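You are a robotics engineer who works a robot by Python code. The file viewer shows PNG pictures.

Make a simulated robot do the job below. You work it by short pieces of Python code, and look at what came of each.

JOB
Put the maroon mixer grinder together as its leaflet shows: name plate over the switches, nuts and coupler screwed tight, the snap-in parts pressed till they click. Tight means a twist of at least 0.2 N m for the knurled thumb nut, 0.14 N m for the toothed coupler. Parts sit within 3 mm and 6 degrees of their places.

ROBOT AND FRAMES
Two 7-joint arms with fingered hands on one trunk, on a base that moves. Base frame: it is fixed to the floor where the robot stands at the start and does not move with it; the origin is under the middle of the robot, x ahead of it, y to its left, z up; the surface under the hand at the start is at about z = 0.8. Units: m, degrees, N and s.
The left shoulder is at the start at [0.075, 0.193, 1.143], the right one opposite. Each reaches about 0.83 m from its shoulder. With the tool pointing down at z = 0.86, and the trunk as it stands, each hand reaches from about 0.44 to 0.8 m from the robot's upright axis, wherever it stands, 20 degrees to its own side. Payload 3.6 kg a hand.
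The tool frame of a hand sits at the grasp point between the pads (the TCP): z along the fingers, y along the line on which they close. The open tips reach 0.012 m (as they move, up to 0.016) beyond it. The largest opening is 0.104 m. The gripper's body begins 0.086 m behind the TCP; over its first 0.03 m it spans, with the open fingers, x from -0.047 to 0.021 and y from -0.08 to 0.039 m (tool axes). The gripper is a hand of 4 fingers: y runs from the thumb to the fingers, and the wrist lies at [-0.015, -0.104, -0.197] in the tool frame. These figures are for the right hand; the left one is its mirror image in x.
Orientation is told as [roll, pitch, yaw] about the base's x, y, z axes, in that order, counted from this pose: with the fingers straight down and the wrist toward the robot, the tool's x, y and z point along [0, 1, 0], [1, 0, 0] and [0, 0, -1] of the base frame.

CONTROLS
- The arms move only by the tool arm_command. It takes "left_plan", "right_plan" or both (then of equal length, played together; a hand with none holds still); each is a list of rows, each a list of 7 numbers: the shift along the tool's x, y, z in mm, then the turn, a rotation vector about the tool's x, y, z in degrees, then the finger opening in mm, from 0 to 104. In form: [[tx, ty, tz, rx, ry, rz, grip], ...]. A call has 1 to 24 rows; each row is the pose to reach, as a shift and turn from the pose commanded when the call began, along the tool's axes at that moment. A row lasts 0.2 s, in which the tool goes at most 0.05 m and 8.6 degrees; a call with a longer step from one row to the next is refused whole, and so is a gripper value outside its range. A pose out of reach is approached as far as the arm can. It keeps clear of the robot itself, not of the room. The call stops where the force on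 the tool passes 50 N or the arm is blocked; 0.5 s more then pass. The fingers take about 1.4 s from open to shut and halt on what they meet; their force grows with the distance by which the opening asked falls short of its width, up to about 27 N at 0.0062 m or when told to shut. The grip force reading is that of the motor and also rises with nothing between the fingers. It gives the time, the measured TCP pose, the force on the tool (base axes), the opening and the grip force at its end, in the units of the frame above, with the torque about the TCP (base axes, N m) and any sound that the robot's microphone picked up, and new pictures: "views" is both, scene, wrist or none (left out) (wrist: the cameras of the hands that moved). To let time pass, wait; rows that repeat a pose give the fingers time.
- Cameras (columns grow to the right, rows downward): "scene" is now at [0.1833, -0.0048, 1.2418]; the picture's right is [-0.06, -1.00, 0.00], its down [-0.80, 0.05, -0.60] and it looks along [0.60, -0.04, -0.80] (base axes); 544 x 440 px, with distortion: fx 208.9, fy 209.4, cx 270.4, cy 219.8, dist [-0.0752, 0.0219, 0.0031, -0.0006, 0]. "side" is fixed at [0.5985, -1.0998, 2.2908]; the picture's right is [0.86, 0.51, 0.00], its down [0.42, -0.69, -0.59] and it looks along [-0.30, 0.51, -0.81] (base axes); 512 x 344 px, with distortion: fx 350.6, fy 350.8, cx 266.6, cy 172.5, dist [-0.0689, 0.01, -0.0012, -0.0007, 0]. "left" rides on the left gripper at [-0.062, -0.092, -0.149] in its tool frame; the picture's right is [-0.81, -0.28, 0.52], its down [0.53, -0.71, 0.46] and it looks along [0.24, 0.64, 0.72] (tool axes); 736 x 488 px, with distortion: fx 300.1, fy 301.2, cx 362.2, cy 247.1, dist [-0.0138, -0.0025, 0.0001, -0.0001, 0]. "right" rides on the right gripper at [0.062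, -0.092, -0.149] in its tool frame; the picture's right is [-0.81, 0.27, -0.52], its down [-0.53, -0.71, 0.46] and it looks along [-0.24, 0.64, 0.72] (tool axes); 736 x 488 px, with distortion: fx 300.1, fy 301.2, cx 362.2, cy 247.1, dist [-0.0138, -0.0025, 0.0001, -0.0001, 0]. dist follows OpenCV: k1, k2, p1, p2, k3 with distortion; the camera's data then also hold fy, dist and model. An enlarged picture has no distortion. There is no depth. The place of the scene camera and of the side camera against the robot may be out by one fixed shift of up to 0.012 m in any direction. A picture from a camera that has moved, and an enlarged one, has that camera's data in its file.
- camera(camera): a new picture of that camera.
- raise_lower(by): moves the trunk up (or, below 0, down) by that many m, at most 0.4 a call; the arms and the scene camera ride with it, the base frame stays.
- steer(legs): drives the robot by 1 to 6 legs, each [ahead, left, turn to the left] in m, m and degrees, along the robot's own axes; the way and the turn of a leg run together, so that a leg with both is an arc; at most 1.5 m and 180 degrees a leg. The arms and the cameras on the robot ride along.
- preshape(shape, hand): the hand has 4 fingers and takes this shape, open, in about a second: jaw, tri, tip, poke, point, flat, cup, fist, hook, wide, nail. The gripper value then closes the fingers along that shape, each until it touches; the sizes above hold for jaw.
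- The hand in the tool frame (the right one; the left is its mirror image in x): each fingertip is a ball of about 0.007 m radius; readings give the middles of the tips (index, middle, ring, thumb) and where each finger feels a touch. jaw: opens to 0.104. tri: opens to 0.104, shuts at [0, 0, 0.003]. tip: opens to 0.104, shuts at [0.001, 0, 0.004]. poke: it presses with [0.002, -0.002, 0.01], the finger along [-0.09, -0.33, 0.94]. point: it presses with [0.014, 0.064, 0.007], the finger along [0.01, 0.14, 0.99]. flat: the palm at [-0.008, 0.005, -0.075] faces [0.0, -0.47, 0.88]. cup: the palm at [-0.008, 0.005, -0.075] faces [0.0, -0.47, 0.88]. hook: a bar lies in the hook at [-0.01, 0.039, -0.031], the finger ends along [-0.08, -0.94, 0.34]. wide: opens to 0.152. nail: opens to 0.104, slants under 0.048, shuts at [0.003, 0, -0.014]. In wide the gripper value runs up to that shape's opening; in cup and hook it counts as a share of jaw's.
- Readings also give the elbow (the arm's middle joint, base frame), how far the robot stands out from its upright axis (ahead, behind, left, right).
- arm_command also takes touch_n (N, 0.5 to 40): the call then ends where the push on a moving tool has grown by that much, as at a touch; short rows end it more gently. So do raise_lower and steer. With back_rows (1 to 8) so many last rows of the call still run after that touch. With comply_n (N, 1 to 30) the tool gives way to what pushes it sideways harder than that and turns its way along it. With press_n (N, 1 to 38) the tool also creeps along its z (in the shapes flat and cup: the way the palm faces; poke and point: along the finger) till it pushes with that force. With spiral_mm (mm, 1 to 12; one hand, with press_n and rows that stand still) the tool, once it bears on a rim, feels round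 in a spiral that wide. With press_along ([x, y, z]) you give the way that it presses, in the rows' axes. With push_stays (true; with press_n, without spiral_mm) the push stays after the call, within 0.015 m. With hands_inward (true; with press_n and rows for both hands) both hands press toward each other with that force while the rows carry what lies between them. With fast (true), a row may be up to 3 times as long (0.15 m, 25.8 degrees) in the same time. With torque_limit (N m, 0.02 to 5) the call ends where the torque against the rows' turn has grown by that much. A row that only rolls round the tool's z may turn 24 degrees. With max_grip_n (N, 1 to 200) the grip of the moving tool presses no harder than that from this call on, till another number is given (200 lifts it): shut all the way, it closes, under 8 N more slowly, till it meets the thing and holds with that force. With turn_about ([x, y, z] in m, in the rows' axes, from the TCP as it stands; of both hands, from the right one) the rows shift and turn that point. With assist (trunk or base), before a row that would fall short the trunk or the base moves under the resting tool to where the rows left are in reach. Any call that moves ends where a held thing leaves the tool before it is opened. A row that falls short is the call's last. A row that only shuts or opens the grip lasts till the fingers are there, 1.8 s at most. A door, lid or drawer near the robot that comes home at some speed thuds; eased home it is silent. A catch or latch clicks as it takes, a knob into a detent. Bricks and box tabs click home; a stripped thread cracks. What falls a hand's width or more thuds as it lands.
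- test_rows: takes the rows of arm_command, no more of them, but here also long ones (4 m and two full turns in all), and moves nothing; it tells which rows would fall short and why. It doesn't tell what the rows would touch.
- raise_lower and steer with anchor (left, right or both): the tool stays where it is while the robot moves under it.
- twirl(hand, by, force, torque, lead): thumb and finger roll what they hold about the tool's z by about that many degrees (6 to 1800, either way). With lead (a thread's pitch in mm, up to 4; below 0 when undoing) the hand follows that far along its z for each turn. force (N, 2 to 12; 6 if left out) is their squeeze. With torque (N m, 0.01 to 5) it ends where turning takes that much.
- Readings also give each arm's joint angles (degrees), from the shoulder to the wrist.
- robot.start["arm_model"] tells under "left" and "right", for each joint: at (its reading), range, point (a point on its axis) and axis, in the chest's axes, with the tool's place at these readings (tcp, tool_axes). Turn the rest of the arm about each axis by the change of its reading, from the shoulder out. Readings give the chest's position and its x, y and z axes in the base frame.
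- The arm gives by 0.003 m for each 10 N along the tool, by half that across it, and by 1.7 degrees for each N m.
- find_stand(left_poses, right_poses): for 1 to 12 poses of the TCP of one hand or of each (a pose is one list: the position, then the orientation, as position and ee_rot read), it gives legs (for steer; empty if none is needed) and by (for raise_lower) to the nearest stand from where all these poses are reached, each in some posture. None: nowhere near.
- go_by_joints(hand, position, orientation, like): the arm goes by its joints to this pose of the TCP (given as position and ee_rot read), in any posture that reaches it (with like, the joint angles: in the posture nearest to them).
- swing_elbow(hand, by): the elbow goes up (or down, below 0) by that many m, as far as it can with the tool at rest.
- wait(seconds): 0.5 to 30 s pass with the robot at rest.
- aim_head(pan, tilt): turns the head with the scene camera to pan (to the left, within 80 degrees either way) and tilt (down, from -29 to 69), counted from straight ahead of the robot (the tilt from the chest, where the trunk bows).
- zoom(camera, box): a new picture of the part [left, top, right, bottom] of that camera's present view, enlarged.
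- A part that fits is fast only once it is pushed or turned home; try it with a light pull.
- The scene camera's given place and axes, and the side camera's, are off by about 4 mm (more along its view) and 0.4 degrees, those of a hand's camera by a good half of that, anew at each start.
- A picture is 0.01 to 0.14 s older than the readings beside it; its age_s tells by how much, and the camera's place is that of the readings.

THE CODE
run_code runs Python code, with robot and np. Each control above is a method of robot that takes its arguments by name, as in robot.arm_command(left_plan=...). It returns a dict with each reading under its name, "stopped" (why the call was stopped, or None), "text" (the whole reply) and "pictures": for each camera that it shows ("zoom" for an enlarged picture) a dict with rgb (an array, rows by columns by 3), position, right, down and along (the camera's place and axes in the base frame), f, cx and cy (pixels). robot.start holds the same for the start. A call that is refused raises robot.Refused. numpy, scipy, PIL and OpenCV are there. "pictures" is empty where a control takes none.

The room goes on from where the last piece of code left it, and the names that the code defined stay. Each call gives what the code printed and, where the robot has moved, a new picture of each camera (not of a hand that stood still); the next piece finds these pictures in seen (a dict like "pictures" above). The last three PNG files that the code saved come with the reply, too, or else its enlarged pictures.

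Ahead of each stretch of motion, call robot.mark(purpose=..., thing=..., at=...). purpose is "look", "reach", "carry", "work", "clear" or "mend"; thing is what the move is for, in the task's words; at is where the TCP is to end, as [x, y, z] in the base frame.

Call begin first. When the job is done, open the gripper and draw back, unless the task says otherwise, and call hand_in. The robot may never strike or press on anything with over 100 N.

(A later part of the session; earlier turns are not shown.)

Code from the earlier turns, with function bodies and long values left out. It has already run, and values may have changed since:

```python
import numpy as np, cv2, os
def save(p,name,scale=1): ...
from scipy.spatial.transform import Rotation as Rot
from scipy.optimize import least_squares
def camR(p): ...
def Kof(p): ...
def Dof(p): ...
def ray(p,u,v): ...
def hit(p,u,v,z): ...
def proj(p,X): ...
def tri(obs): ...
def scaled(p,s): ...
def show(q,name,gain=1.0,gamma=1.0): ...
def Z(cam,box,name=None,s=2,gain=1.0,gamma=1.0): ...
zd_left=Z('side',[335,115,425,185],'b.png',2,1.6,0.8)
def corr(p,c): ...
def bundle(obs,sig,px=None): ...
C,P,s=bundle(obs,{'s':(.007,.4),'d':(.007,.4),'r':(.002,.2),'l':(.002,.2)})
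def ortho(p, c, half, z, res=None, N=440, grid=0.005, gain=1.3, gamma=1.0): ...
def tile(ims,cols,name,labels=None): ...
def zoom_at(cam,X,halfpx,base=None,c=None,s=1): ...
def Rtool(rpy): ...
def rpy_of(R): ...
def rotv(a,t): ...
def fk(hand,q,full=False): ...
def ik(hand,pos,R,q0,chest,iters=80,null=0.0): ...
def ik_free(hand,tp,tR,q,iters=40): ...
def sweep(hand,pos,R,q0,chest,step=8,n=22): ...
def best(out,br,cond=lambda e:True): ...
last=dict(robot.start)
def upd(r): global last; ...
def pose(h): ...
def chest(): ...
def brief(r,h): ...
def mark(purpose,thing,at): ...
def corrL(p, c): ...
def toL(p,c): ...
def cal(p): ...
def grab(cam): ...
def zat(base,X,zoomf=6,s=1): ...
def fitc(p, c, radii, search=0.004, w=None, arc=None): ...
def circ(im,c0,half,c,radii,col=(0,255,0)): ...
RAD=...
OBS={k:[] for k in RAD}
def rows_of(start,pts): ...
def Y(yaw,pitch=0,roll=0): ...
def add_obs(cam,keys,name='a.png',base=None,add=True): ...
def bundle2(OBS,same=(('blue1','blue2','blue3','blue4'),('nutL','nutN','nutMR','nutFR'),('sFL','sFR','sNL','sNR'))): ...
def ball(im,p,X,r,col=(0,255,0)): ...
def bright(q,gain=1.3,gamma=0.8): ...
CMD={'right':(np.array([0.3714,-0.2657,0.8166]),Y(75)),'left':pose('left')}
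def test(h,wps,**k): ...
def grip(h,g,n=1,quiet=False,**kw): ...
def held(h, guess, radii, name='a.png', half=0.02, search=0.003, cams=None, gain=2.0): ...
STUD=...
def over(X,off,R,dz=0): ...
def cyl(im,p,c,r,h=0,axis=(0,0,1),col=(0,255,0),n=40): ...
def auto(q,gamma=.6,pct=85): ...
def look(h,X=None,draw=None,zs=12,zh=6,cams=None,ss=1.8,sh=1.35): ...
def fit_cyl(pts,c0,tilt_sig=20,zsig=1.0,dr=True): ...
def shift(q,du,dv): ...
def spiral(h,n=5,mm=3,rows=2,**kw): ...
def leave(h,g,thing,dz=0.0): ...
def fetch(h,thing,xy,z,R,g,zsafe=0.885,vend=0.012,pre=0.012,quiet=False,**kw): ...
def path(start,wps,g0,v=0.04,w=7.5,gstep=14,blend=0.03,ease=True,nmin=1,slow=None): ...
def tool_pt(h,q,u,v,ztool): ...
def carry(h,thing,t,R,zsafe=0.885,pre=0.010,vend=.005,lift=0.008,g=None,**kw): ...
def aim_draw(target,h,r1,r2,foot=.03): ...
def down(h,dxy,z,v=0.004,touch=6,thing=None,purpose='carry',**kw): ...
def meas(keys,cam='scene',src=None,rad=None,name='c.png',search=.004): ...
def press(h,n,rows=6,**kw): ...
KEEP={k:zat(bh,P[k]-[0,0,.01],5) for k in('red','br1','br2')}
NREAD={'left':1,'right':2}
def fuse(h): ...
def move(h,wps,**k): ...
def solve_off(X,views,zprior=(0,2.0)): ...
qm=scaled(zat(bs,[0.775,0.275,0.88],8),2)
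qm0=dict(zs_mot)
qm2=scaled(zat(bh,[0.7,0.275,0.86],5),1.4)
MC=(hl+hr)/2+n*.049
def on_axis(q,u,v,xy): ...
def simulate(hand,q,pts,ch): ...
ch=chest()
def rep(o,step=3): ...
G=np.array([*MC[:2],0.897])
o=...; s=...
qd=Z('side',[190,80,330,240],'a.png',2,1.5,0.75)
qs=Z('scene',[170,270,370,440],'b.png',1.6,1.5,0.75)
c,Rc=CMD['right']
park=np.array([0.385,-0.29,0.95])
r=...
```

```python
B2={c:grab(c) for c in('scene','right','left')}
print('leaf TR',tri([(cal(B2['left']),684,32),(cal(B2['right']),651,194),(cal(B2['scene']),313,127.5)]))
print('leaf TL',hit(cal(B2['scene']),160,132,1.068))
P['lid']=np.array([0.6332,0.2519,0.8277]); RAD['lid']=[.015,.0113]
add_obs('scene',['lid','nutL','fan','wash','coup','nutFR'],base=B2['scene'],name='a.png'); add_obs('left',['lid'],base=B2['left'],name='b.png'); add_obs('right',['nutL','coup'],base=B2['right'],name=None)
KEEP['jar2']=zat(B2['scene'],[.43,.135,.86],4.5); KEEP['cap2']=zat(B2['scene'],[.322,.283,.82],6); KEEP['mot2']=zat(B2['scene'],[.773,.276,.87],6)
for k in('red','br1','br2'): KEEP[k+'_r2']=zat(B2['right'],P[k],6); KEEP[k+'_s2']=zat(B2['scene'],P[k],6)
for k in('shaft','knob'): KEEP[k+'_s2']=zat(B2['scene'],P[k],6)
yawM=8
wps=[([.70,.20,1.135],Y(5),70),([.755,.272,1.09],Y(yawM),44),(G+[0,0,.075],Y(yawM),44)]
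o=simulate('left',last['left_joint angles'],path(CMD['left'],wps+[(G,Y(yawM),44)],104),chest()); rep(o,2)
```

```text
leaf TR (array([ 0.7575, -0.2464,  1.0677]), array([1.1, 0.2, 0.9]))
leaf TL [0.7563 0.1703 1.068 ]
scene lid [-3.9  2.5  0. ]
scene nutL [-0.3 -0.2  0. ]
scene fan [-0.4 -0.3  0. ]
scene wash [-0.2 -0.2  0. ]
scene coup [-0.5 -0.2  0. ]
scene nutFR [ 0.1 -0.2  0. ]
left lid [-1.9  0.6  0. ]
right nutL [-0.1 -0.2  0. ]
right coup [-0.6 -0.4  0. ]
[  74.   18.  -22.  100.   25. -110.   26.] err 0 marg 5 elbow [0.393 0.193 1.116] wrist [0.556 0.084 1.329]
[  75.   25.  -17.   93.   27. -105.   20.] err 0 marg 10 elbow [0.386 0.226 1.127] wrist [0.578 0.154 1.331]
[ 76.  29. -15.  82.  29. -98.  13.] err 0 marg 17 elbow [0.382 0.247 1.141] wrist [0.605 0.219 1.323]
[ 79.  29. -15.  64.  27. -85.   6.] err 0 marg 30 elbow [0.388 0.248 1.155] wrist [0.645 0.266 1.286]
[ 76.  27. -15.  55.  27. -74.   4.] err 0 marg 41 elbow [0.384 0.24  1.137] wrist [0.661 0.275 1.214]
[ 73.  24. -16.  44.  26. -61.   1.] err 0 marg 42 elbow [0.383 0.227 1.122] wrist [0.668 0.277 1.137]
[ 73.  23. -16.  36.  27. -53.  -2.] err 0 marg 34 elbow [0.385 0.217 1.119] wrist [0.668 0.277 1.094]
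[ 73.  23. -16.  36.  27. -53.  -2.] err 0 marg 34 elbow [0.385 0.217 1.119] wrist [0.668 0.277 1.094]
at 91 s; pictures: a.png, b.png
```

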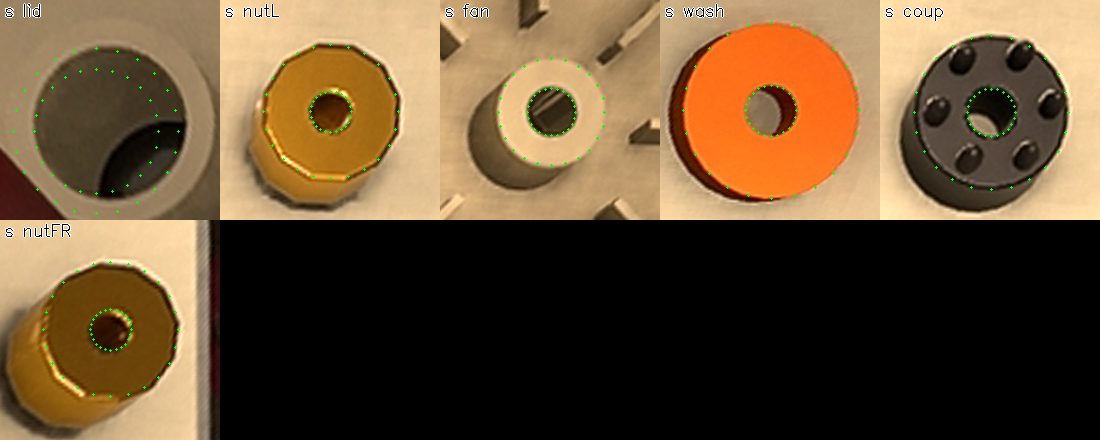

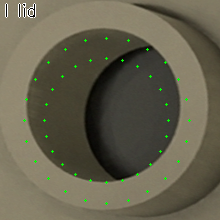

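```python
OBS['lid']=[]; RAD['lid']=[.0192,.0139]
add_obs('scene',['lid'],base=B2['scene'],name=None); add_obs('left',['lid'],base=B2['left'],name=None)
mark('reach','motor',G+[0,0,.07])
r=move('left',[([.70,.20,1.135],Y(5),70),([.755,.272,1.09],Y(yawM),44),(G+[0,0,.10],Y(yawM),44),(G+[0,0,.07],Y(yawM),44)],slow=[1,1,1,.4],blend=.04)
print(r['stands out'],r['left_fingertips'])
def d(im,q):
    cyl(im,q,[*MC[:2],.903],.011,.03); cyl(im,q,[*MC[:2],.9486],.003,n=12)
    for sx in(-1,1):
        for sy in(-1,1): cyl(im,q,MC+Rot.from_euler('z',.5,degrees=True).apply([sx*.049,sy*.049,0]),.0038,n=12)
qs,qh=look('left',[*MC[:2],.89],d,zs=7,zh=2.5)
```

```text
scene lid [-2.4  0.1  0. ]
left lid [0.9 1.2 0. ]
t=93.6 stop=None pos=[0.7734, 0.2753, 0.967] rot=[0.1, 0.0, 7.9] F=[0.0, -0.3, -0.1] T=[0.01, 0.02, 0.04] w=0.044 g=0.1
   q=[74.3, 25.2, -14.7, 48.0, 26.0, -65.6, 1.2] elbow=[0.3864, 0.2302, 1.1274]
   > left joints allow a turn about the tool's z of: [20.0, -60.0]
   meas-cmd [ 0.2 -1.1 -0. ]
[0.746, 0.26, 0.422, 0.509] [[-0.0089, 0.0292, 0.0034], [0.0082, 0.0289, 0.0042], [0.0252, -0.007, -0.0554], [-0.0003, -0.0299, 0.0032]]
at 94 s; pictures: scene, left, side, a.png, b.png
```

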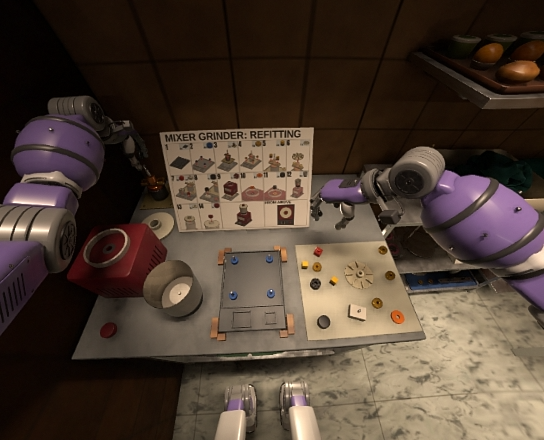

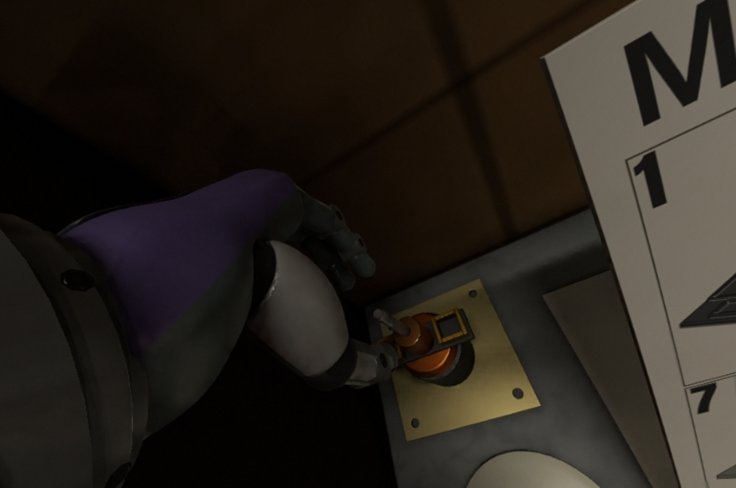

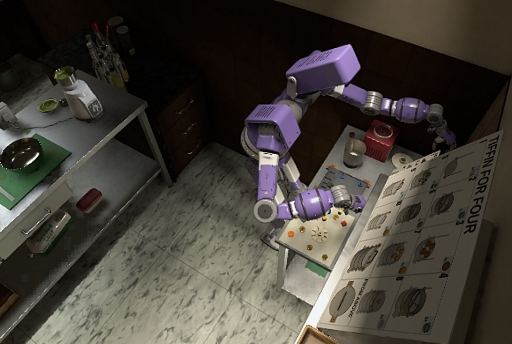

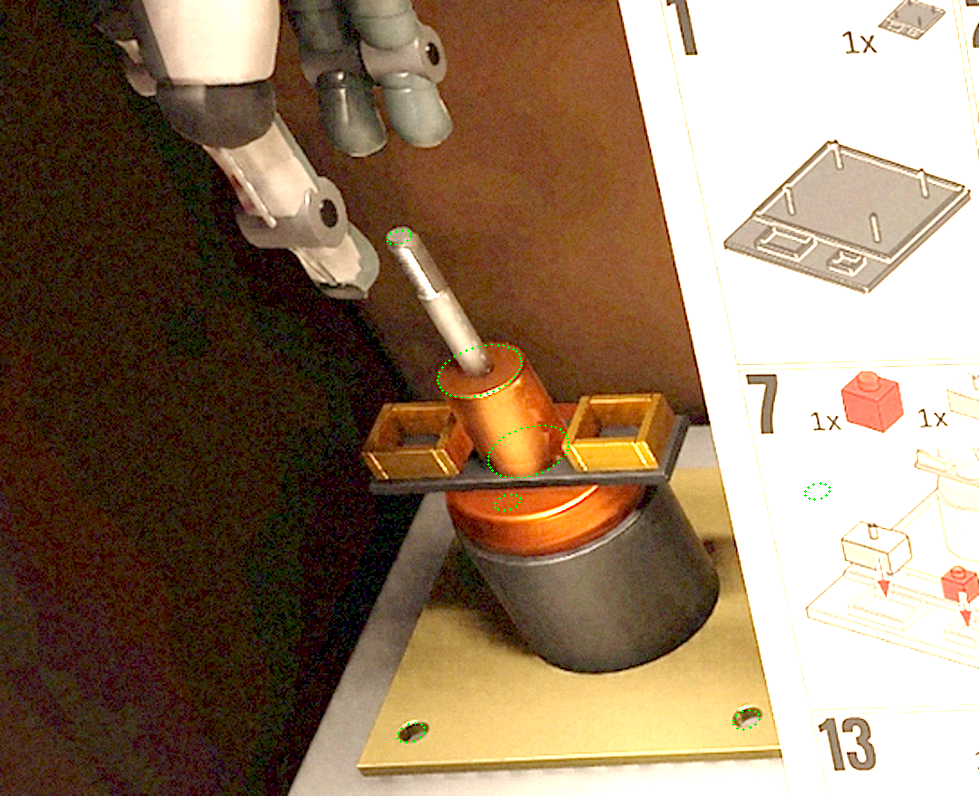

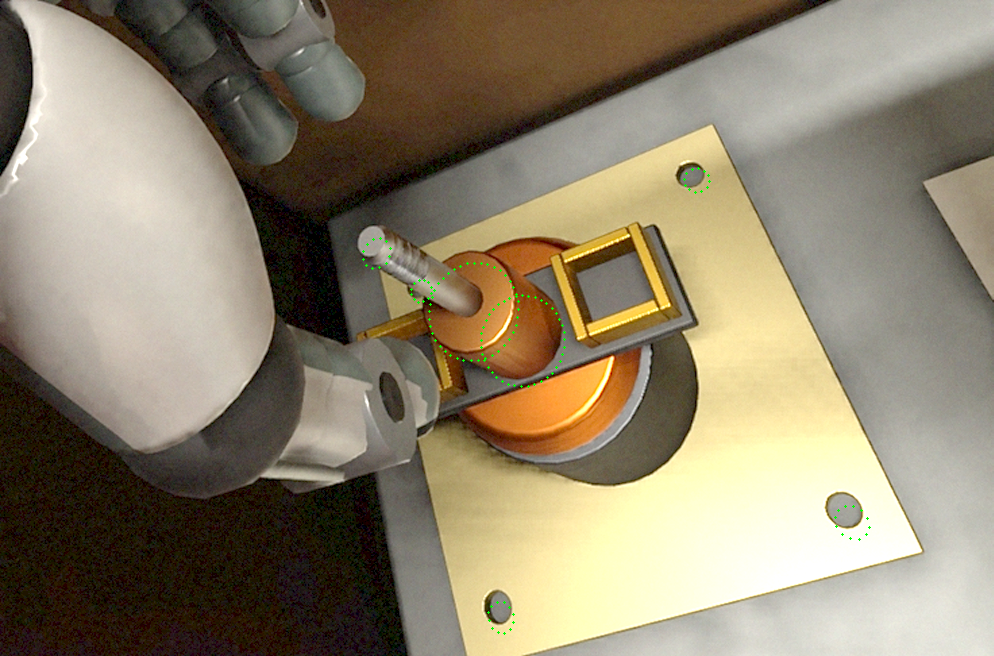

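```python
Rm=Rot.from_euler('z',.5,degrees=True)
for k,(sx,sy) in dict(mNL=(-1,1),mNR=(-1,-1),mFR=(1,-1)).items(): P[k]=MC+Rm.apply([sx*.049,sy*.049,0]); RAD[k]=[.0037]
P['mtop']=np.array([*MC[:2],.9486]); RAD['mtop']=[.003]
add_obs('left',['mNL','mNR','mFR','mtop'],name='c.png'); add_obs('scene',['mNL','mNR','mtop'],name='b.png')
OBS['mNL']+=[('scene',dict(qm,hand=True),422,804),('scene',dict(qm0,hand=True),395,507),('right',dict(qm2,hand=True),381,469)]
OBS['mNR']+=[('scene',dict(qm,hand=True),797,791),('scene',dict(qm0,hand=True),722,495)]
OBS['mtop']+=[('scene',dict(qm,hand=True),413,210)]
OBS['lid']+=[('right',dict(qm2,hand=True),209,379),('side',dict(zd_left,cam='side',hand=True),740,440)]
bundle2(OBS,same=(('blue1','blue2','blue3','blue4'),('nutL','nutN','nutMR','nutFR'),('sFL','sFR','sNL','sNR'),('mNL','mNR')))
p,R=pose('left'); tips=[p+R@np.array(t) for t in last['left_fingertips']]
def d(im,q):
    for t in(tips[0],tips[1],tips[3]): ball(im,q,t,.007)
qs,qh=look('left',(tips[0]+tips[1])/2,d,zs=12,zh=6,ss=1.4,sh=1.1)
```

```text
left mNL [2.5 0.8 0. ]
left mNR [3.1 1.4 0. ]
left mFR [2.8 1.9 0. ]
left mtop [2.8 0.5 0. ]
scene mNL [ 0.2 -1.   0. ]
scene mNR [0.9 0.4 0. ]
scene mtop [1.2 0.5 0. ]
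scene [4.62 1.23 0.71] [ 0.17 -0.19 -0.54] [-0.73 -4.54 -1.3 ]
side [-1.83  0.64 -0.67] [-0.23 -0.07 -0.01] [-1.03 -1.76  0.16]
right [ 1.74  3.27 -1.61] [0.16 0.01 0.15] [-0.  0.  0.]
left [ 0.95 -2.26  1.36] [ 0.01  0.03 -0.09] [ 0. -0. -0.]
blue1 [ 0.5275 -0.3915  0.8177] [-0.3 -0.   1.1]
blue2 [ 0.3724 -0.2666  0.8176] [ 0.1 -0.3  1.1]
blue3 [ 0.3015 -0.2789  0.8176] [ 0.3 -0.3  1.1]
blue4 [ 0.3174 -0.3782  0.8177] [0.1 0.  1.2]
nutL [ 0.4643 -0.2463  0.822 ] [ 0.1 -0.4  1.1]
nutN [ 0.3561 -0.3847  0.822 ] [ 0.1 -0.1  1. ]
nutMR [ 0.4274 -0.4483  0.822 ] [-0.  0.  1.]
nutFR [ 0.5071 -0.4569  0.8221] [-0.1 -0.   1. ]
wash [ 0.3211 -0.4299  0.8123] [0.2 0.  0.9]
fan [ 0.4373 -0.3628  0.8225] [-0.1 -0.2  1. ]
coup [ 0.4173 -0.2343  0.8213] [-0.  -0.5  1.3]
sFL [ 0.4911 -0.0168  0.847 ] [-0.  -0.8  1.3]
sFR [ 0.4915 -0.1143  0.8465] [-0.1 -0.7  1.2]
sNL [ 0.3925 -0.0165  0.8469] [ 0.2 -0.9  1.2]
sNR [ 0.3929 -0.1143  0.8469] [ 0.2 -0.6  1.1]
lid [0.6333 0.2521 0.8277] [ 0.1  0.2 -0. ]
mNL [0.7266 0.3245 0.8082] [ 2.8 -0.4 -0.3]
mNR [0.728  0.2273 0.8081] [ 3.3  0.3 -0.4]
mtop [0.7754 0.2756 0.9498] [ 2.1 -0.8  1.2]
rms 0.572323111008916
at 94 s; pictures: c.png, a.png, b.png
```

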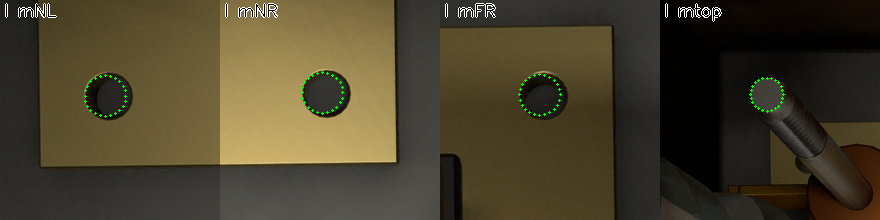

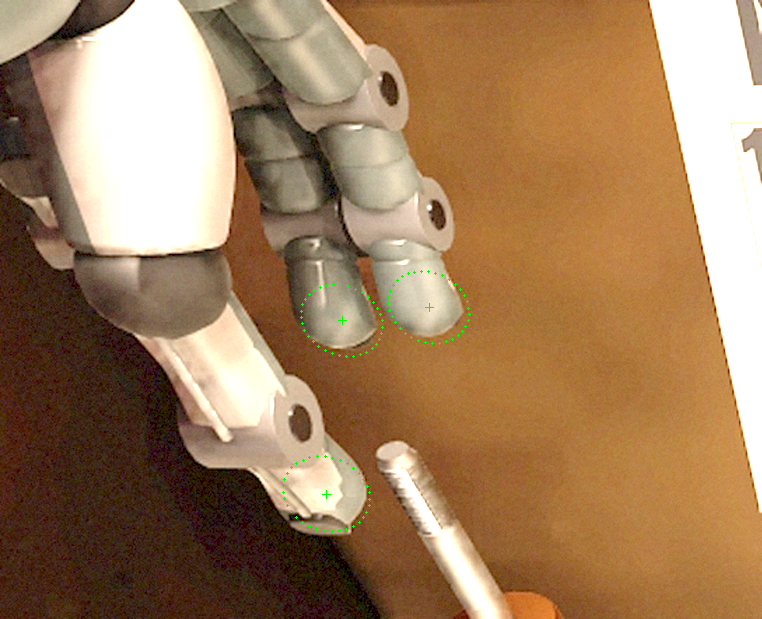

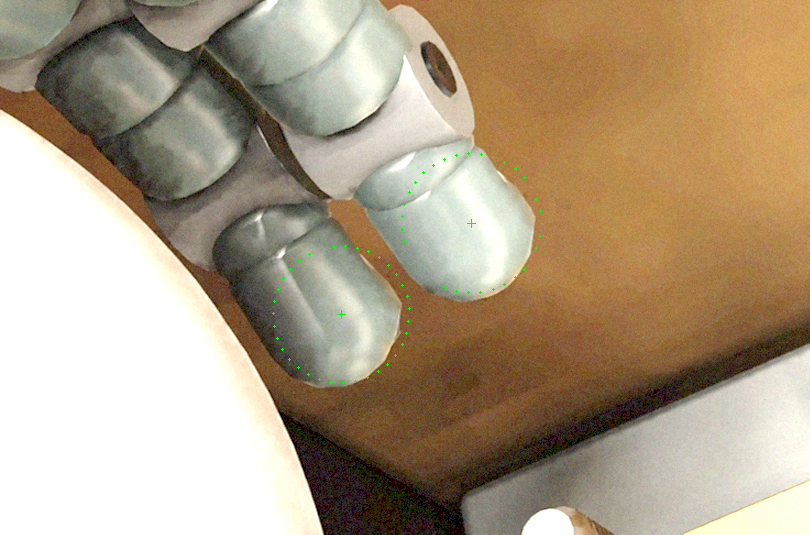

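```python
for k in STUD: STUD[k]=STUD[k]+[0,-.0008,.0011]
for k in('red','br1','br2','shaft','knob'): P[k]=P[k]+[0,-.0002,.0011]
MC=np.array([.7758,.2758,.8087]); G=np.array([*MC[:2],.898])
mark('reach','motor',G)
r=move('left',[(G+[0,0,.045],Y(yawM),42),(G+[0,0,.02],Y(yawM),38)],v=.018,quiet=True,ease=False)
r=move('left',[(G,Y(yawM),36)],v=.005,touch_n=3,ease=False)
print(r['left_fingertips'])
qs,qh=look('left',G,None,zs=9,zh=3.5,ss=1.4,sh=1.2)
```

```text
t=95.8 stop=None pos=[0.7749, 0.2762, 0.8975] rot=[0.1, 0.1, 7.9] F=[0.5, -0.4, -0.6] T=[0.01, 0.0, 0.0] w=0.0374 g=0.0
   q=[73.1, 22.4, -14.7, 36.2, 26.1, -53.5, -2.3] elbow=[0.3903, 0.2174, 1.1175]
   > left joints allow a turn about the tool's z of: [10.0, -40.0]
   meas-cmd [-0.9  0.4 -0.5]
[[-0.0094, 0.025, 0.0042], [0.0091, 0.0246, 0.0043], [0.0251, -0.0076, -0.0551], [-0.0003, -0.026, 0.0032]]
at 96 s; pictures: scene, left, side, a.png, b.png
```

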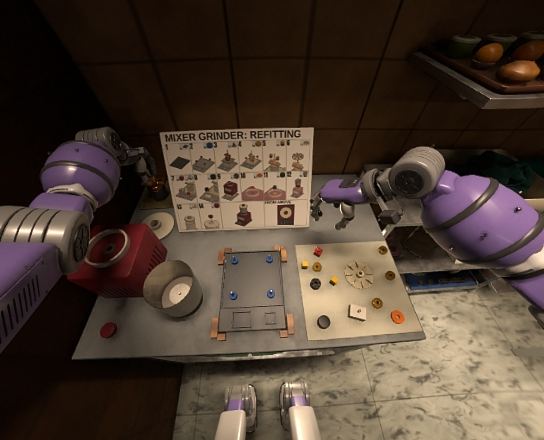

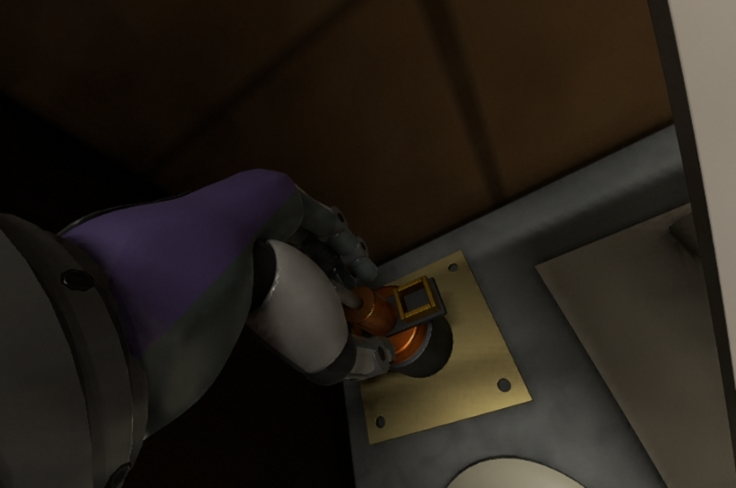

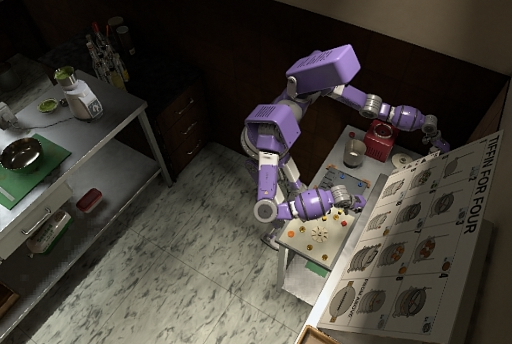

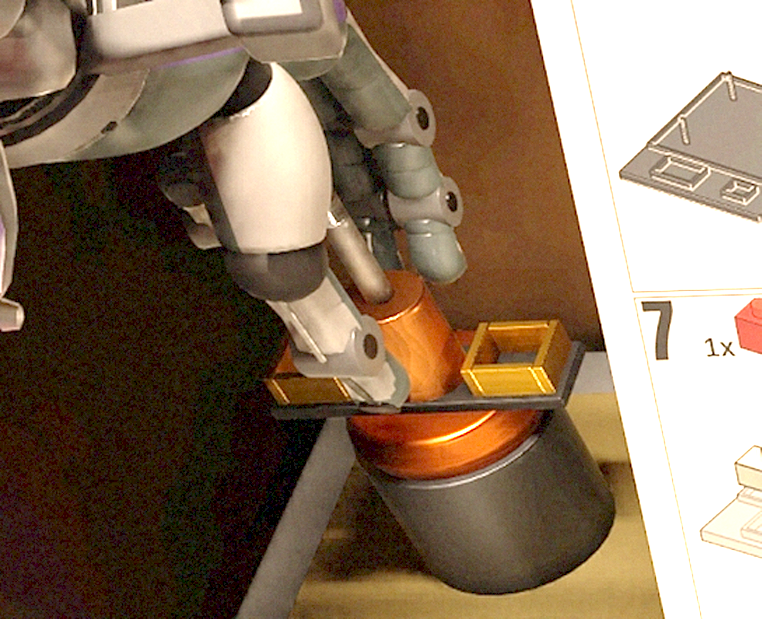

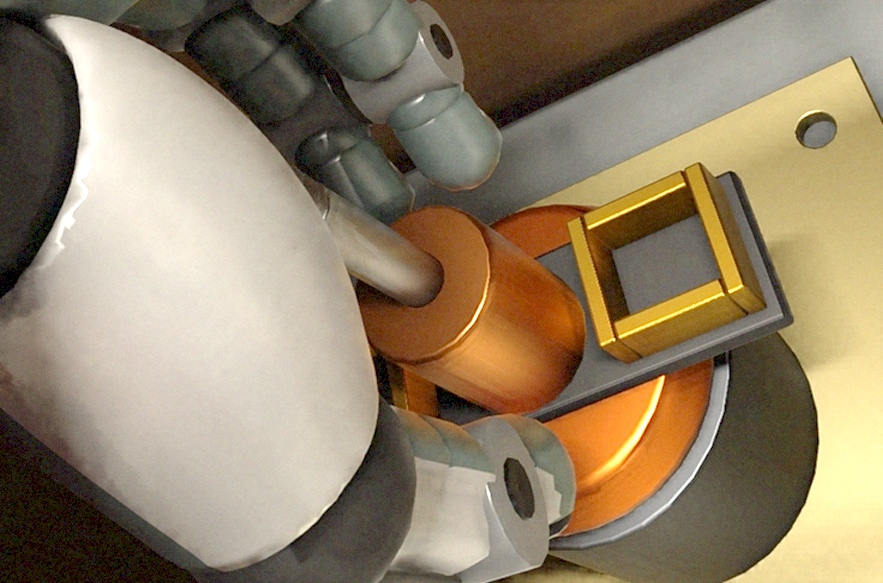

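```python
p,R=pose('left'); print('comm in tool',R.T@(hit(qh,417,281,.9043)-p))
for z in(.883,):
    o=[hit(qh,*uv,z) for uv in[(569,221),(700,163),(744,290),(610,346)]]; i=[hit(qh,*uv,z) for uv in[(586,229),(686,184),(720,281),(616,321)]]
    print([np.round((x-hit(qh,417,281,.9043))[:2]*1000,1) for x in o]); print([np.round((x-hit(qh,417,281,.9043))[:2]*1000,1) for x in i])
r=grip('left',0,max_grip_n=20,n=2)
mark('carry','motor',G+[0,0,.17])
c,Rc=CMD['left']
r=move('left',[(c+[0,0,.014],Rc,0)],v=.005,hold=1)
print(r['left_fingertips'])
qs,qh=look('left',G-[0,0,.03],None,zs=6,zh=2.2,ss=1.4,sh=1.4)
```

```text
comm in tool [-0.0002  0.0003 -0.0068]
[array([ 11.1, -16.6]), array([ 11.2, -38.9]), array([ -9.9, -38.9]), array([-10.2, -17.9])]
[array([  8.7, -19. ]), array([  8.9, -35.9]), array([ -7.3, -36.1]), array([ -7. , -19.7])]
t=97.5 stop=None pos=[0.7751, 0.2757, 0.8971] rot=[0.1, -0.1, 7.8] F=[0.2, -0.8, 0.6] T=[0.0, 0.03, -0.04] w=0.0191 g=13.5
   q=[73.1, 22.4, -14.7, 36.2, 26.1, -53.5, -2.3] elbow=[0.3903, 0.2174, 1.1175]
   > left_touch: [[-0.006, 0.0114, 0.0034], [0.0087, 0.0147, 0.0028], -, [-0.0007, -0.009, 0.0016]]
   > left joints allow a turn about the tool's z of: [10.0, -40.0]
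   tips [[-0.0089, 0.0166, 0.0042], [0.0087, 0.018, 0.0026], [0.0242, -0.0075, -0.059], [0.0, -0.0143, 0.0023]]
t=99.2 stop=None pos=[0.7776, 0.2762, 0.9124] rot=[0.1, -0.2, 7.8] F=[2.8, -1.9, 1.4] T=[0.05, 0.01, 0.0] w=0.0087 g=15.1
   q=[73.6, 22.8, -14.7, 38.1, 25.8, -55.8, -1.7] elbow=[0.3905, 0.2188, 1.1191]
   > left_touch: [-, [0.0069, 0.0064, 0.0022], -, [-0.0014, 0.0029, 0.0012]]
   > left joints allow a turn about the tool's z of: [20.0, -50.0]
   meas-cmd [2.  0.3 0.5]
[[-0.0071, 0.0077, 0.0028], [0.009, 0.0122, 0.0014], [0.0252, -0.004, -0.0658], [-0.0017, -0.002, -0.0001]]
at 99 s; pictures: scene, left, side, a.png, b.png
```

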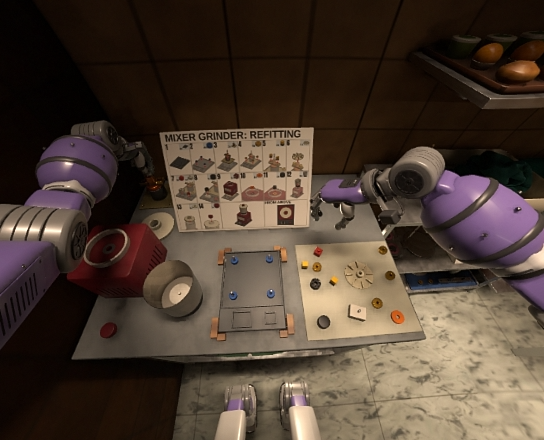

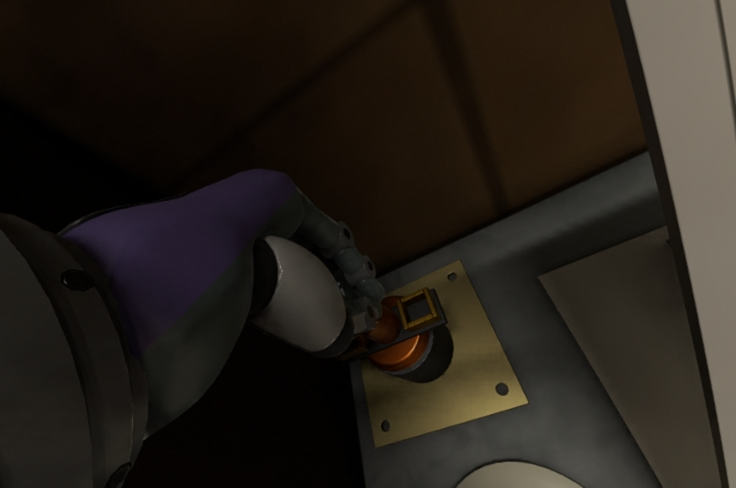

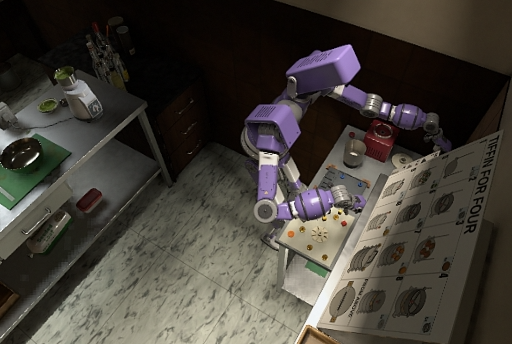

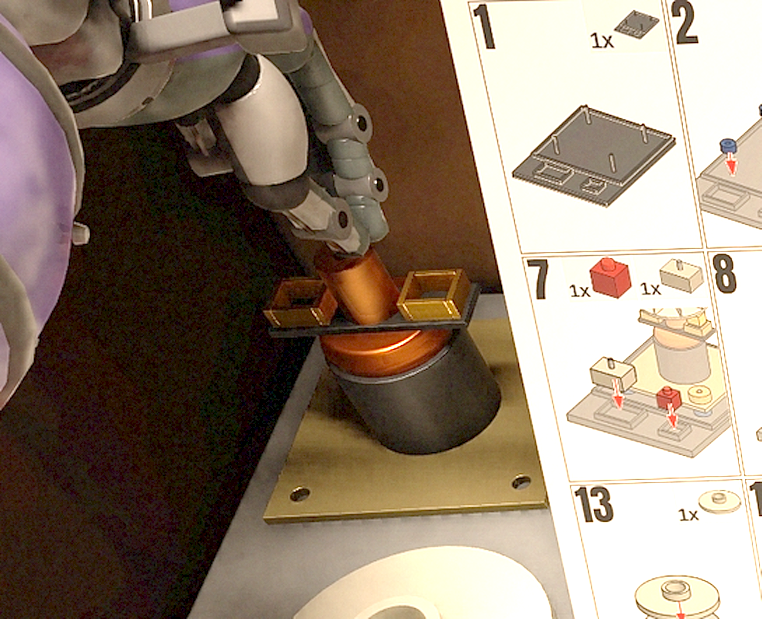

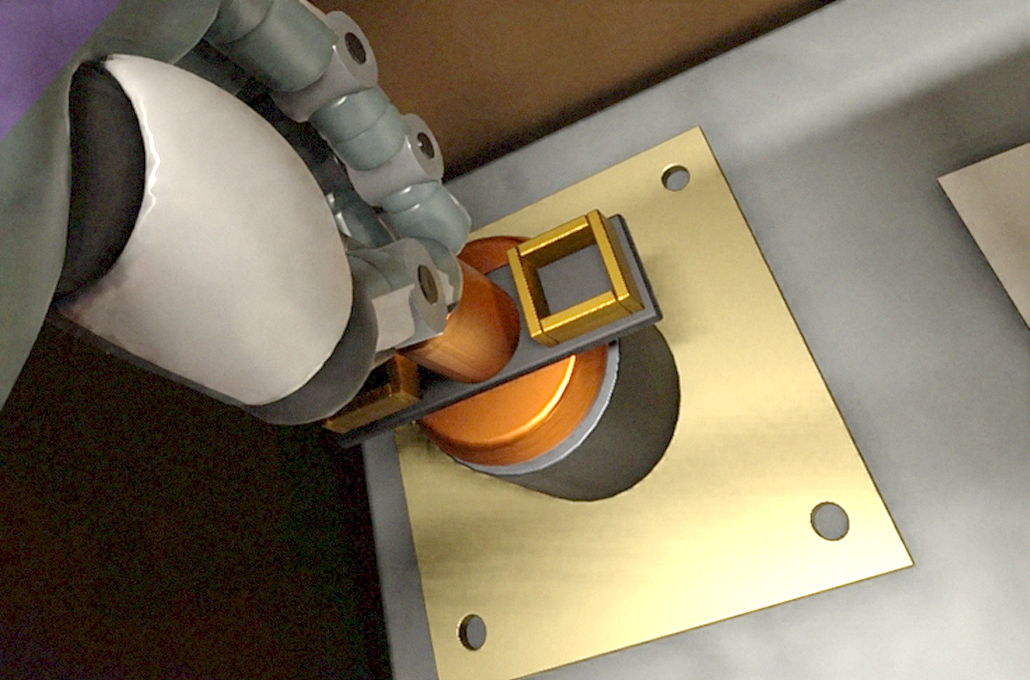

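```python
mark('mend','motor',[*MC[:2],.886])
r=grip('left',36,max_grip_n=200)
for k in('mNL','mNR','mFR'): RAD[k]=[.0041]
P['mFR']=P['mNR']+[.098,.001,0]
o=meas(['mNL','mNR','mFR'],cam='left',search=.005)
o2=meas(['mNL','mNR'],cam='scene',search=.005,name='b.png')
cen=(o['mNL']+o['mFR'])/2; e=o['mNL']-o['mNR']; e2=o['mFR']-o['mNR']; print(cen,np.degrees(np.arctan2(-e[0],e[1])),np.degrees(np.arctan2(e2[1],e2[0])))
p,R=pose('left'); print(R.T@(cen-p),CMD['left'][0])
```

```text
t=100.8 stop=None pos=[0.7774, 0.2768, 0.9113] rot=[0.2, 0.0, 7.9] F=[0.7, 0.7, 0.5] T=[-0.02, 0.02, 0.03] w=0.0352 g=0.0
   q=[73.5, 22.9, -14.7, 38.2, 25.9, -55.8, -1.8] elbow=[0.3905, 0.2188, 1.1191]
   > left joints allow a turn about the tool's z of: [20.0, -50.0]
   tips [[-0.0072, 0.025, 0.0041], [0.0086, 0.0252, 0.0044], [0.0249, -0.0068, -0.0557], [0.0004, -0.0257, 0.003]]
  mNL [0.728  0.3282 0.8082] [1.4 3.7 0. ]
  mNR [0.7309 0.2309 0.8081] [2.9 3.6 0. ]
  mFR [0.8283 0.2339 0.8081] [2.3 5.6 0. ]
  mNL [0.7274 0.328  0.8082] [0.7 3.5 0. ]
  mNR [0.7305 0.2303 0.8081] [2.5 3.1 0. ]
[0.7781 0.2811 0.8082] 1.7386829006390443 1.7878444691044835
[0.0037 0.0013 0.1031] [0.7756 0.2759 0.9119]
at 101 s; pictures: scene, left, side, c.png, b.png
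```

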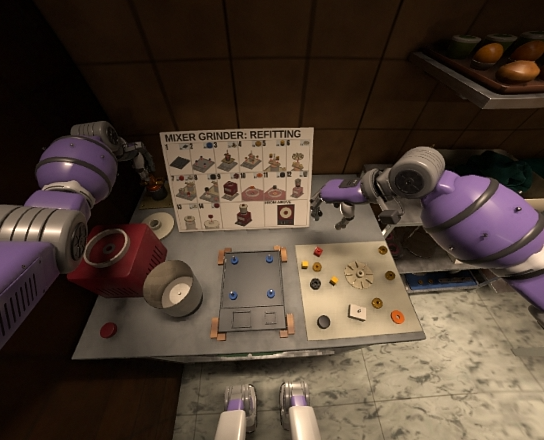

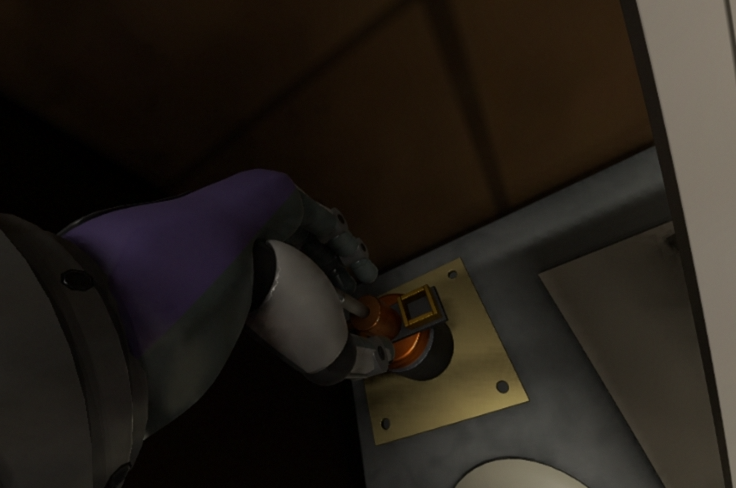

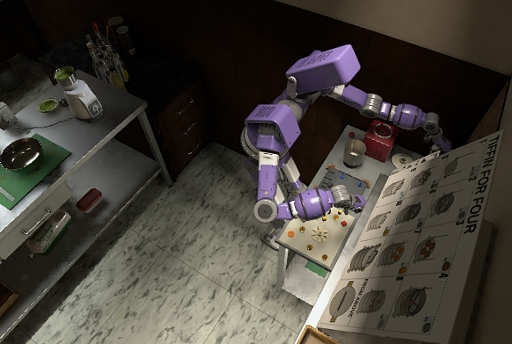

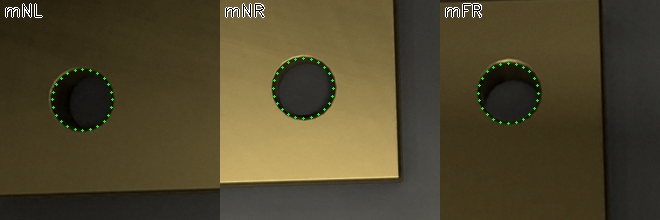

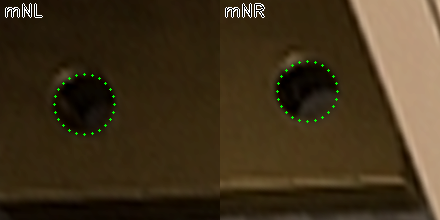

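```python
yawM=4; c,Rc=CMD['left']; t=c+Rc@[.0037,.0013,0]; t[2]=0.886
mark('mend','motor',t)
r=move('left',[([t[0],t[1],.905],Y(yawM),36),(t,Y(yawM),36)],v=.005,touch_n=3,ease=False,blend=.003)
if not r['stopped']:
    r=grip('left',0,max_grip_n=200,n=4)
qs,qh=look('left',t-[0,0,.005],None,zs=9,zh=3.5,ss=1.4,sh=1.2)
```

```text
t=102.4 stop=None pos=[0.7771, 0.279, 0.8863] rot=[0.2, 0.1, 4.2] F=[-0.1, -0.8, -1.1] T=[0.0, 0.0, -0.05] w=0.0353 g=0.1
   q=[76.6, 21.4, -13.9, 26.8, 30.0, -49.0, -11.8] elbow=[0.3975, 0.2117, 1.1318]
   > left joints allow a turn about the tool's z of: [0.0, -40.0]
   meas-cmd [ 0.8 -0.7  0.3]
t=104.5 stop=None pos=[0.7774, 0.2787, 0.8865] rot=[0.2, 0.0, 4.2] F=[0.7, -0.7, -0.2] T=[-0.01, -0.02, 0.0] w=0.0151 g=19.0
   q=[76.5, 21.4, -13.9, 27.0, 30.0, -48.9, -11.7] elbow=[0.3975, 0.2117, 1.1318]
   > left_touch: [[-0.0068, 0.0107, 0.0037], [0.0075, 0.0127, 0.0025], -, [0.0, -0.0092, 0.0034]]
   > left joints allow a turn about the tool's z of: [0.0, -40.0]
   tips [[-0.0089, 0.0131, 0.0038], [0.0083, 0.0166, 0.0027], [0.0256, -0.0075, -0.0627], [-0.0002, -0.0135, 0.0035]]
at 105 s; pictures: scene, left, side, a.png, b.png
```

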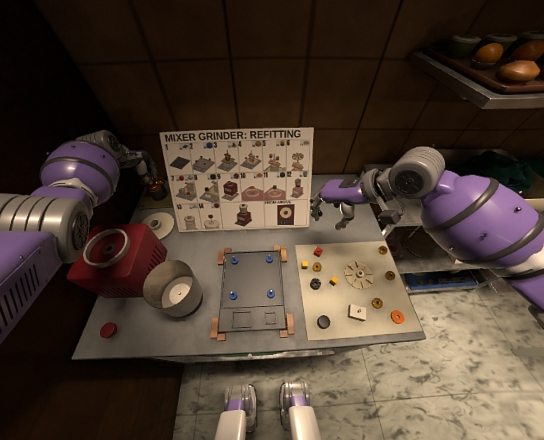

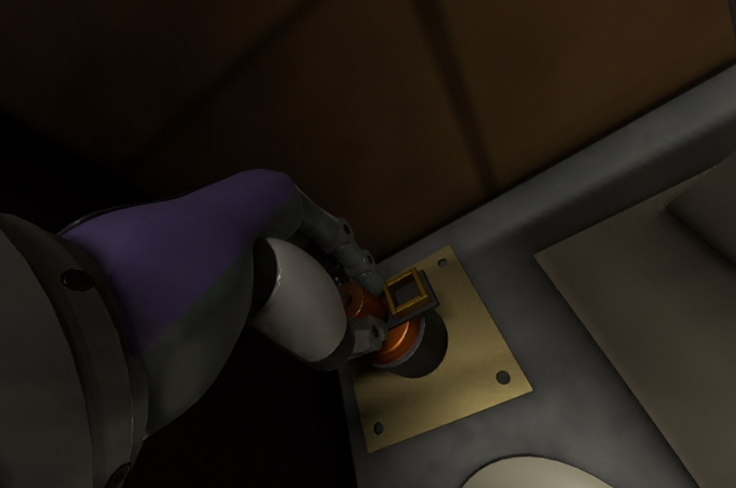

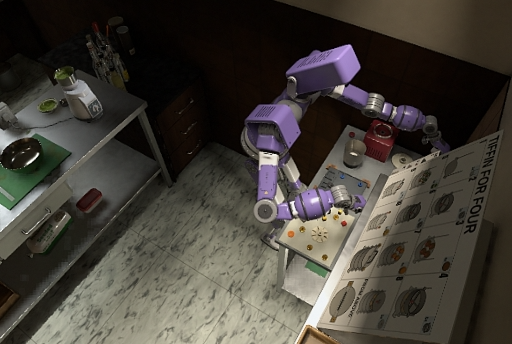

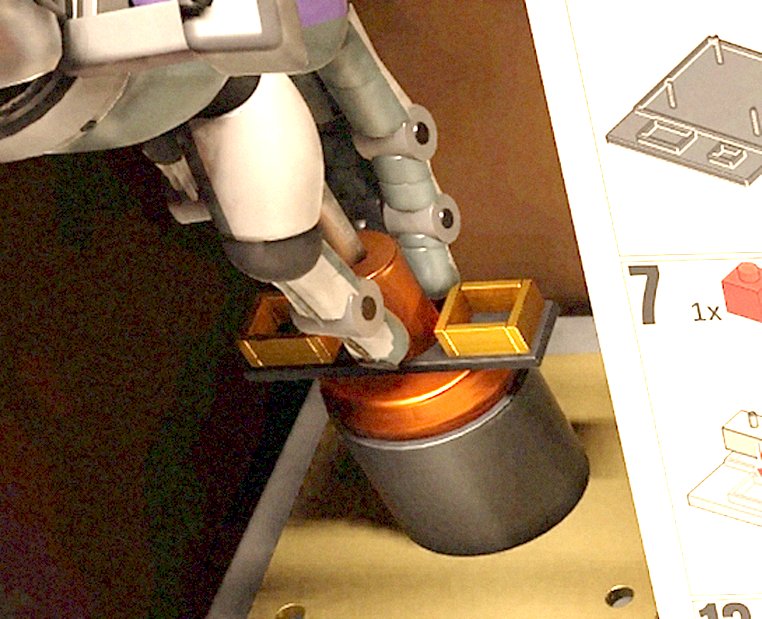

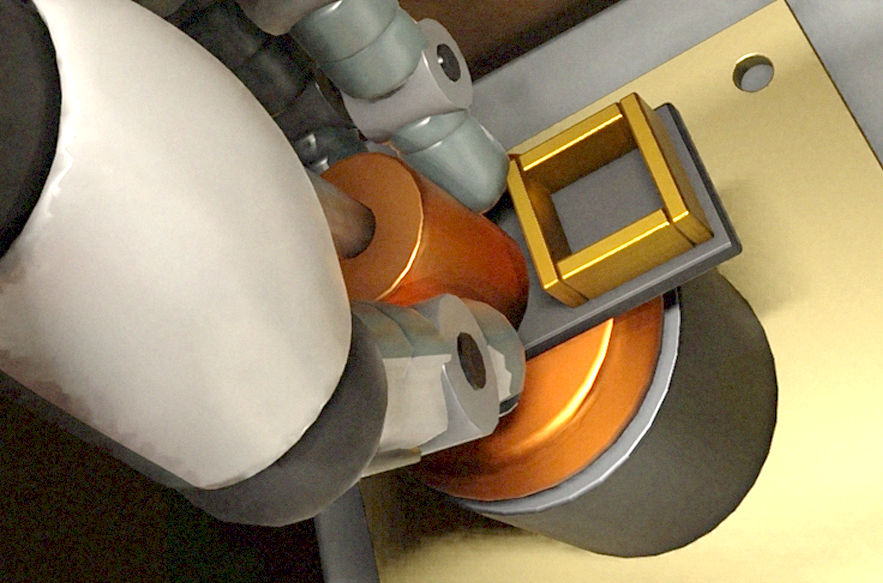

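```python
MH={'mNL':[-.049,.049,0],'mNR':[-.049,-.049,0],'mFR':[.049,-.049,0],'mFL':[.049,.049,0]}
def fit_pose(views,X0,R0_,sig=(.02,10)):
    # views: (picture,u,v,point in the part's frame)
    def f(x):
        Rr=Rot.from_rotvec(x[3:]/100).as_matrix()@R0_; c=X0+x[:3]/1000; r=[]
        for q,u,v,m in views:
            X=c+Rr@np.array(m); r+=list((proj(q,X)[0]-[u,v])*np.linalg.norm(X-q['position'])/q['f']/.0002)
        return np.array(r+list(x[:3]/1000/sig[0])+list(x[3:]/100/np.radians(sig[1])))
    s=least_squares(f,np.zeros(6)); Rr=Rot.from_rotvec(s.x[3:]/100).as_matrix()@R0_
    return X0+s.x[:3]/1000,Rr,np.round(np.abs(s.fun[:-6]).max()*.2,2)
def motor_pose(X0,Rm,cams=(('left',('mNL','mNR','mFR')),),search=.005,name='c.png'):
    views=[]; ims=[]
    for cam,keys in cams:
        b=grab(cam)
        for k in keys:
            g=X0+Rm@MH[k]; q=zat(b,g)
            if q is None: continue
            q=cal(q); X=fitc(q,g,[.0042],search); views.append((q,*proj(q,X)[0],MH[k])); ims.append(circ(ortho(q,g,.015,g[2],N=200,grid=0,gain=2),g,.015,X,[.0042]))
    if name: tile(ims,len(ims),name)
    c,Rr,e=fit_pose(views,X0,Rm); p,R=pose('left')
    print('motor',c,'rpy',np.round(Rot.from_matrix(Rr).as_euler('xyz',degrees=True),2),'err',e,'| in tool',np.round(R.T@(c-p)*1000,1))
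    return c,Rr
mc,mR=motor_pose(np.array([.778,.280,.8082]),Rot.from_euler('z',1.75,degrees=True).as_matrix(),name=None)
mark('carry','motor',[*t[:2],1.06])
c,Rc=CMD['left']
r=move('left',[(c+[0,0,.006],Rc,0)],v=.002,ease=False,hold=3)
print(r['left_fingertips'])
mc,mR=motor_pose(mc+[0,0,.003],mR)
```

```text
motor [0.7792 0.281  0.8065] rpy [-0.05 -0.19  1.72] err 0.0 | in tool [ 1.9  2.  80. ]
t=106.0 stop=None pos=[0.7776, 0.281, 0.8889] rot=[0.2, 0.1, 4.2] F=[0.0, 0.5, -11.7] T=[-0.04, 0.03, 0.05] w=0.0141 g=26.9
   q=[75.8, 21.9, -13.9, 29.0, 29.8, -50.2, -10.9] elbow=[0.3968, 0.2138, 1.1312]
   > left_touch: [[-0.0063, 0.0114, 0.0046], [0.0077, 0.0133, 0.0023], -, [0.0009, -0.0093, 0.0029]]
   > left joints allow a turn about the tool's z of: [10.0, -40.0]
   meas-cmd [ 1.1  1.4 -3.2]
[[-0.0089, 0.0131, 0.0038], [0.0101, 0.0161, 0.0039], [0.0249, -0.004, -0.0664], [-0.0001, -0.0133, 0.0009]]
motor [0.7765 0.2828 0.8072] rpy [0.07 1.35 1.96] err 0.0 | in tool [ 1.6 -0.8 81.7]
at 106 s; pictures: scene, side, c.png
```

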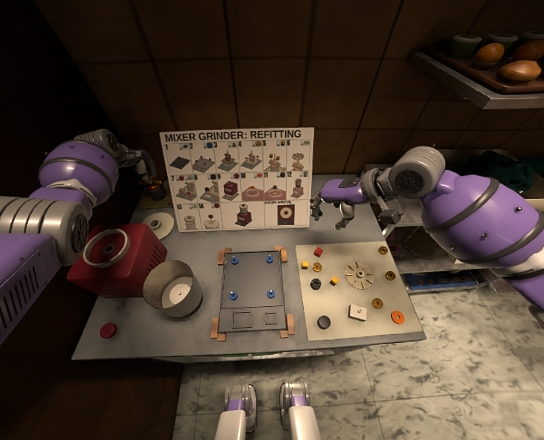

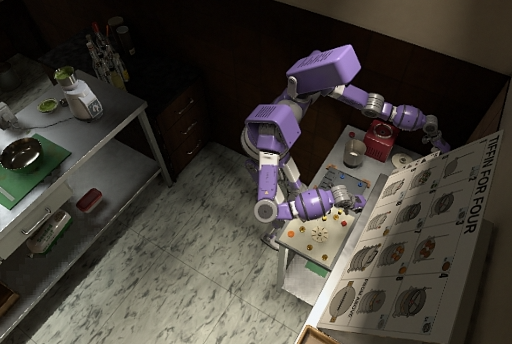

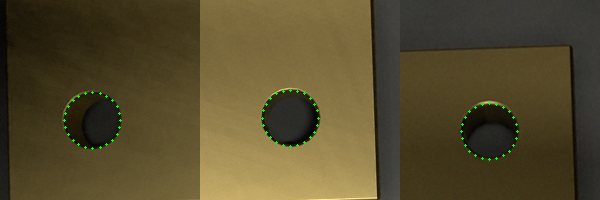

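```python
c,Rc=CMD['left']
r=move('left',[(c+[0,0,.007],Rc,0)],v=.002,ease=False,hold=4)
print(r['left_fingertips'])
mc,mR=motor_pose(mc+[0,0,.006],mR)
qs,qh=look('left',t-[0,0,.03],None,zs=6,zh=2.2,ss=1.4,sh=1.2)
```

```text
t=107.7 stop=None pos=[0.7769, 0.2807, 0.8942] rot=[0.1, 0.1, 4.2] F=[-0.3, 0.4, -12.4] T=[-0.05, 0.02, -0.02] w=0.0134 g=27.2
   q=[75.2, 22.2, -13.9, 31.2, 29.6, -51.7, -10.0] elbow=[0.3948, 0.214, 1.129]
   > left_touch: [[-0.0064, 0.01, 0.0039], [0.0072, 0.014, 0.0035], -, [0.0015, -0.0089, 0.0038]]
   > left joints allow a turn about the tool's z of: [10.0, -50.0]
   meas-cmd [ 0.4  1.1 -4.9]
[[-0.0089, 0.0126, 0.0038], [0.0082, 0.0176, 0.004], [0.0249, -0.004, -0.0664], [-0.0001, -0.0133, 0.0009]]
motor [0.7763 0.281  0.813 ] rpy [-1.31  1.42 -0.27] err 0.0 | in tool [ 0.2 -0.5 81.2]
at 108 s; pictures: scene, left, side, c.png, a.png, b.png
```

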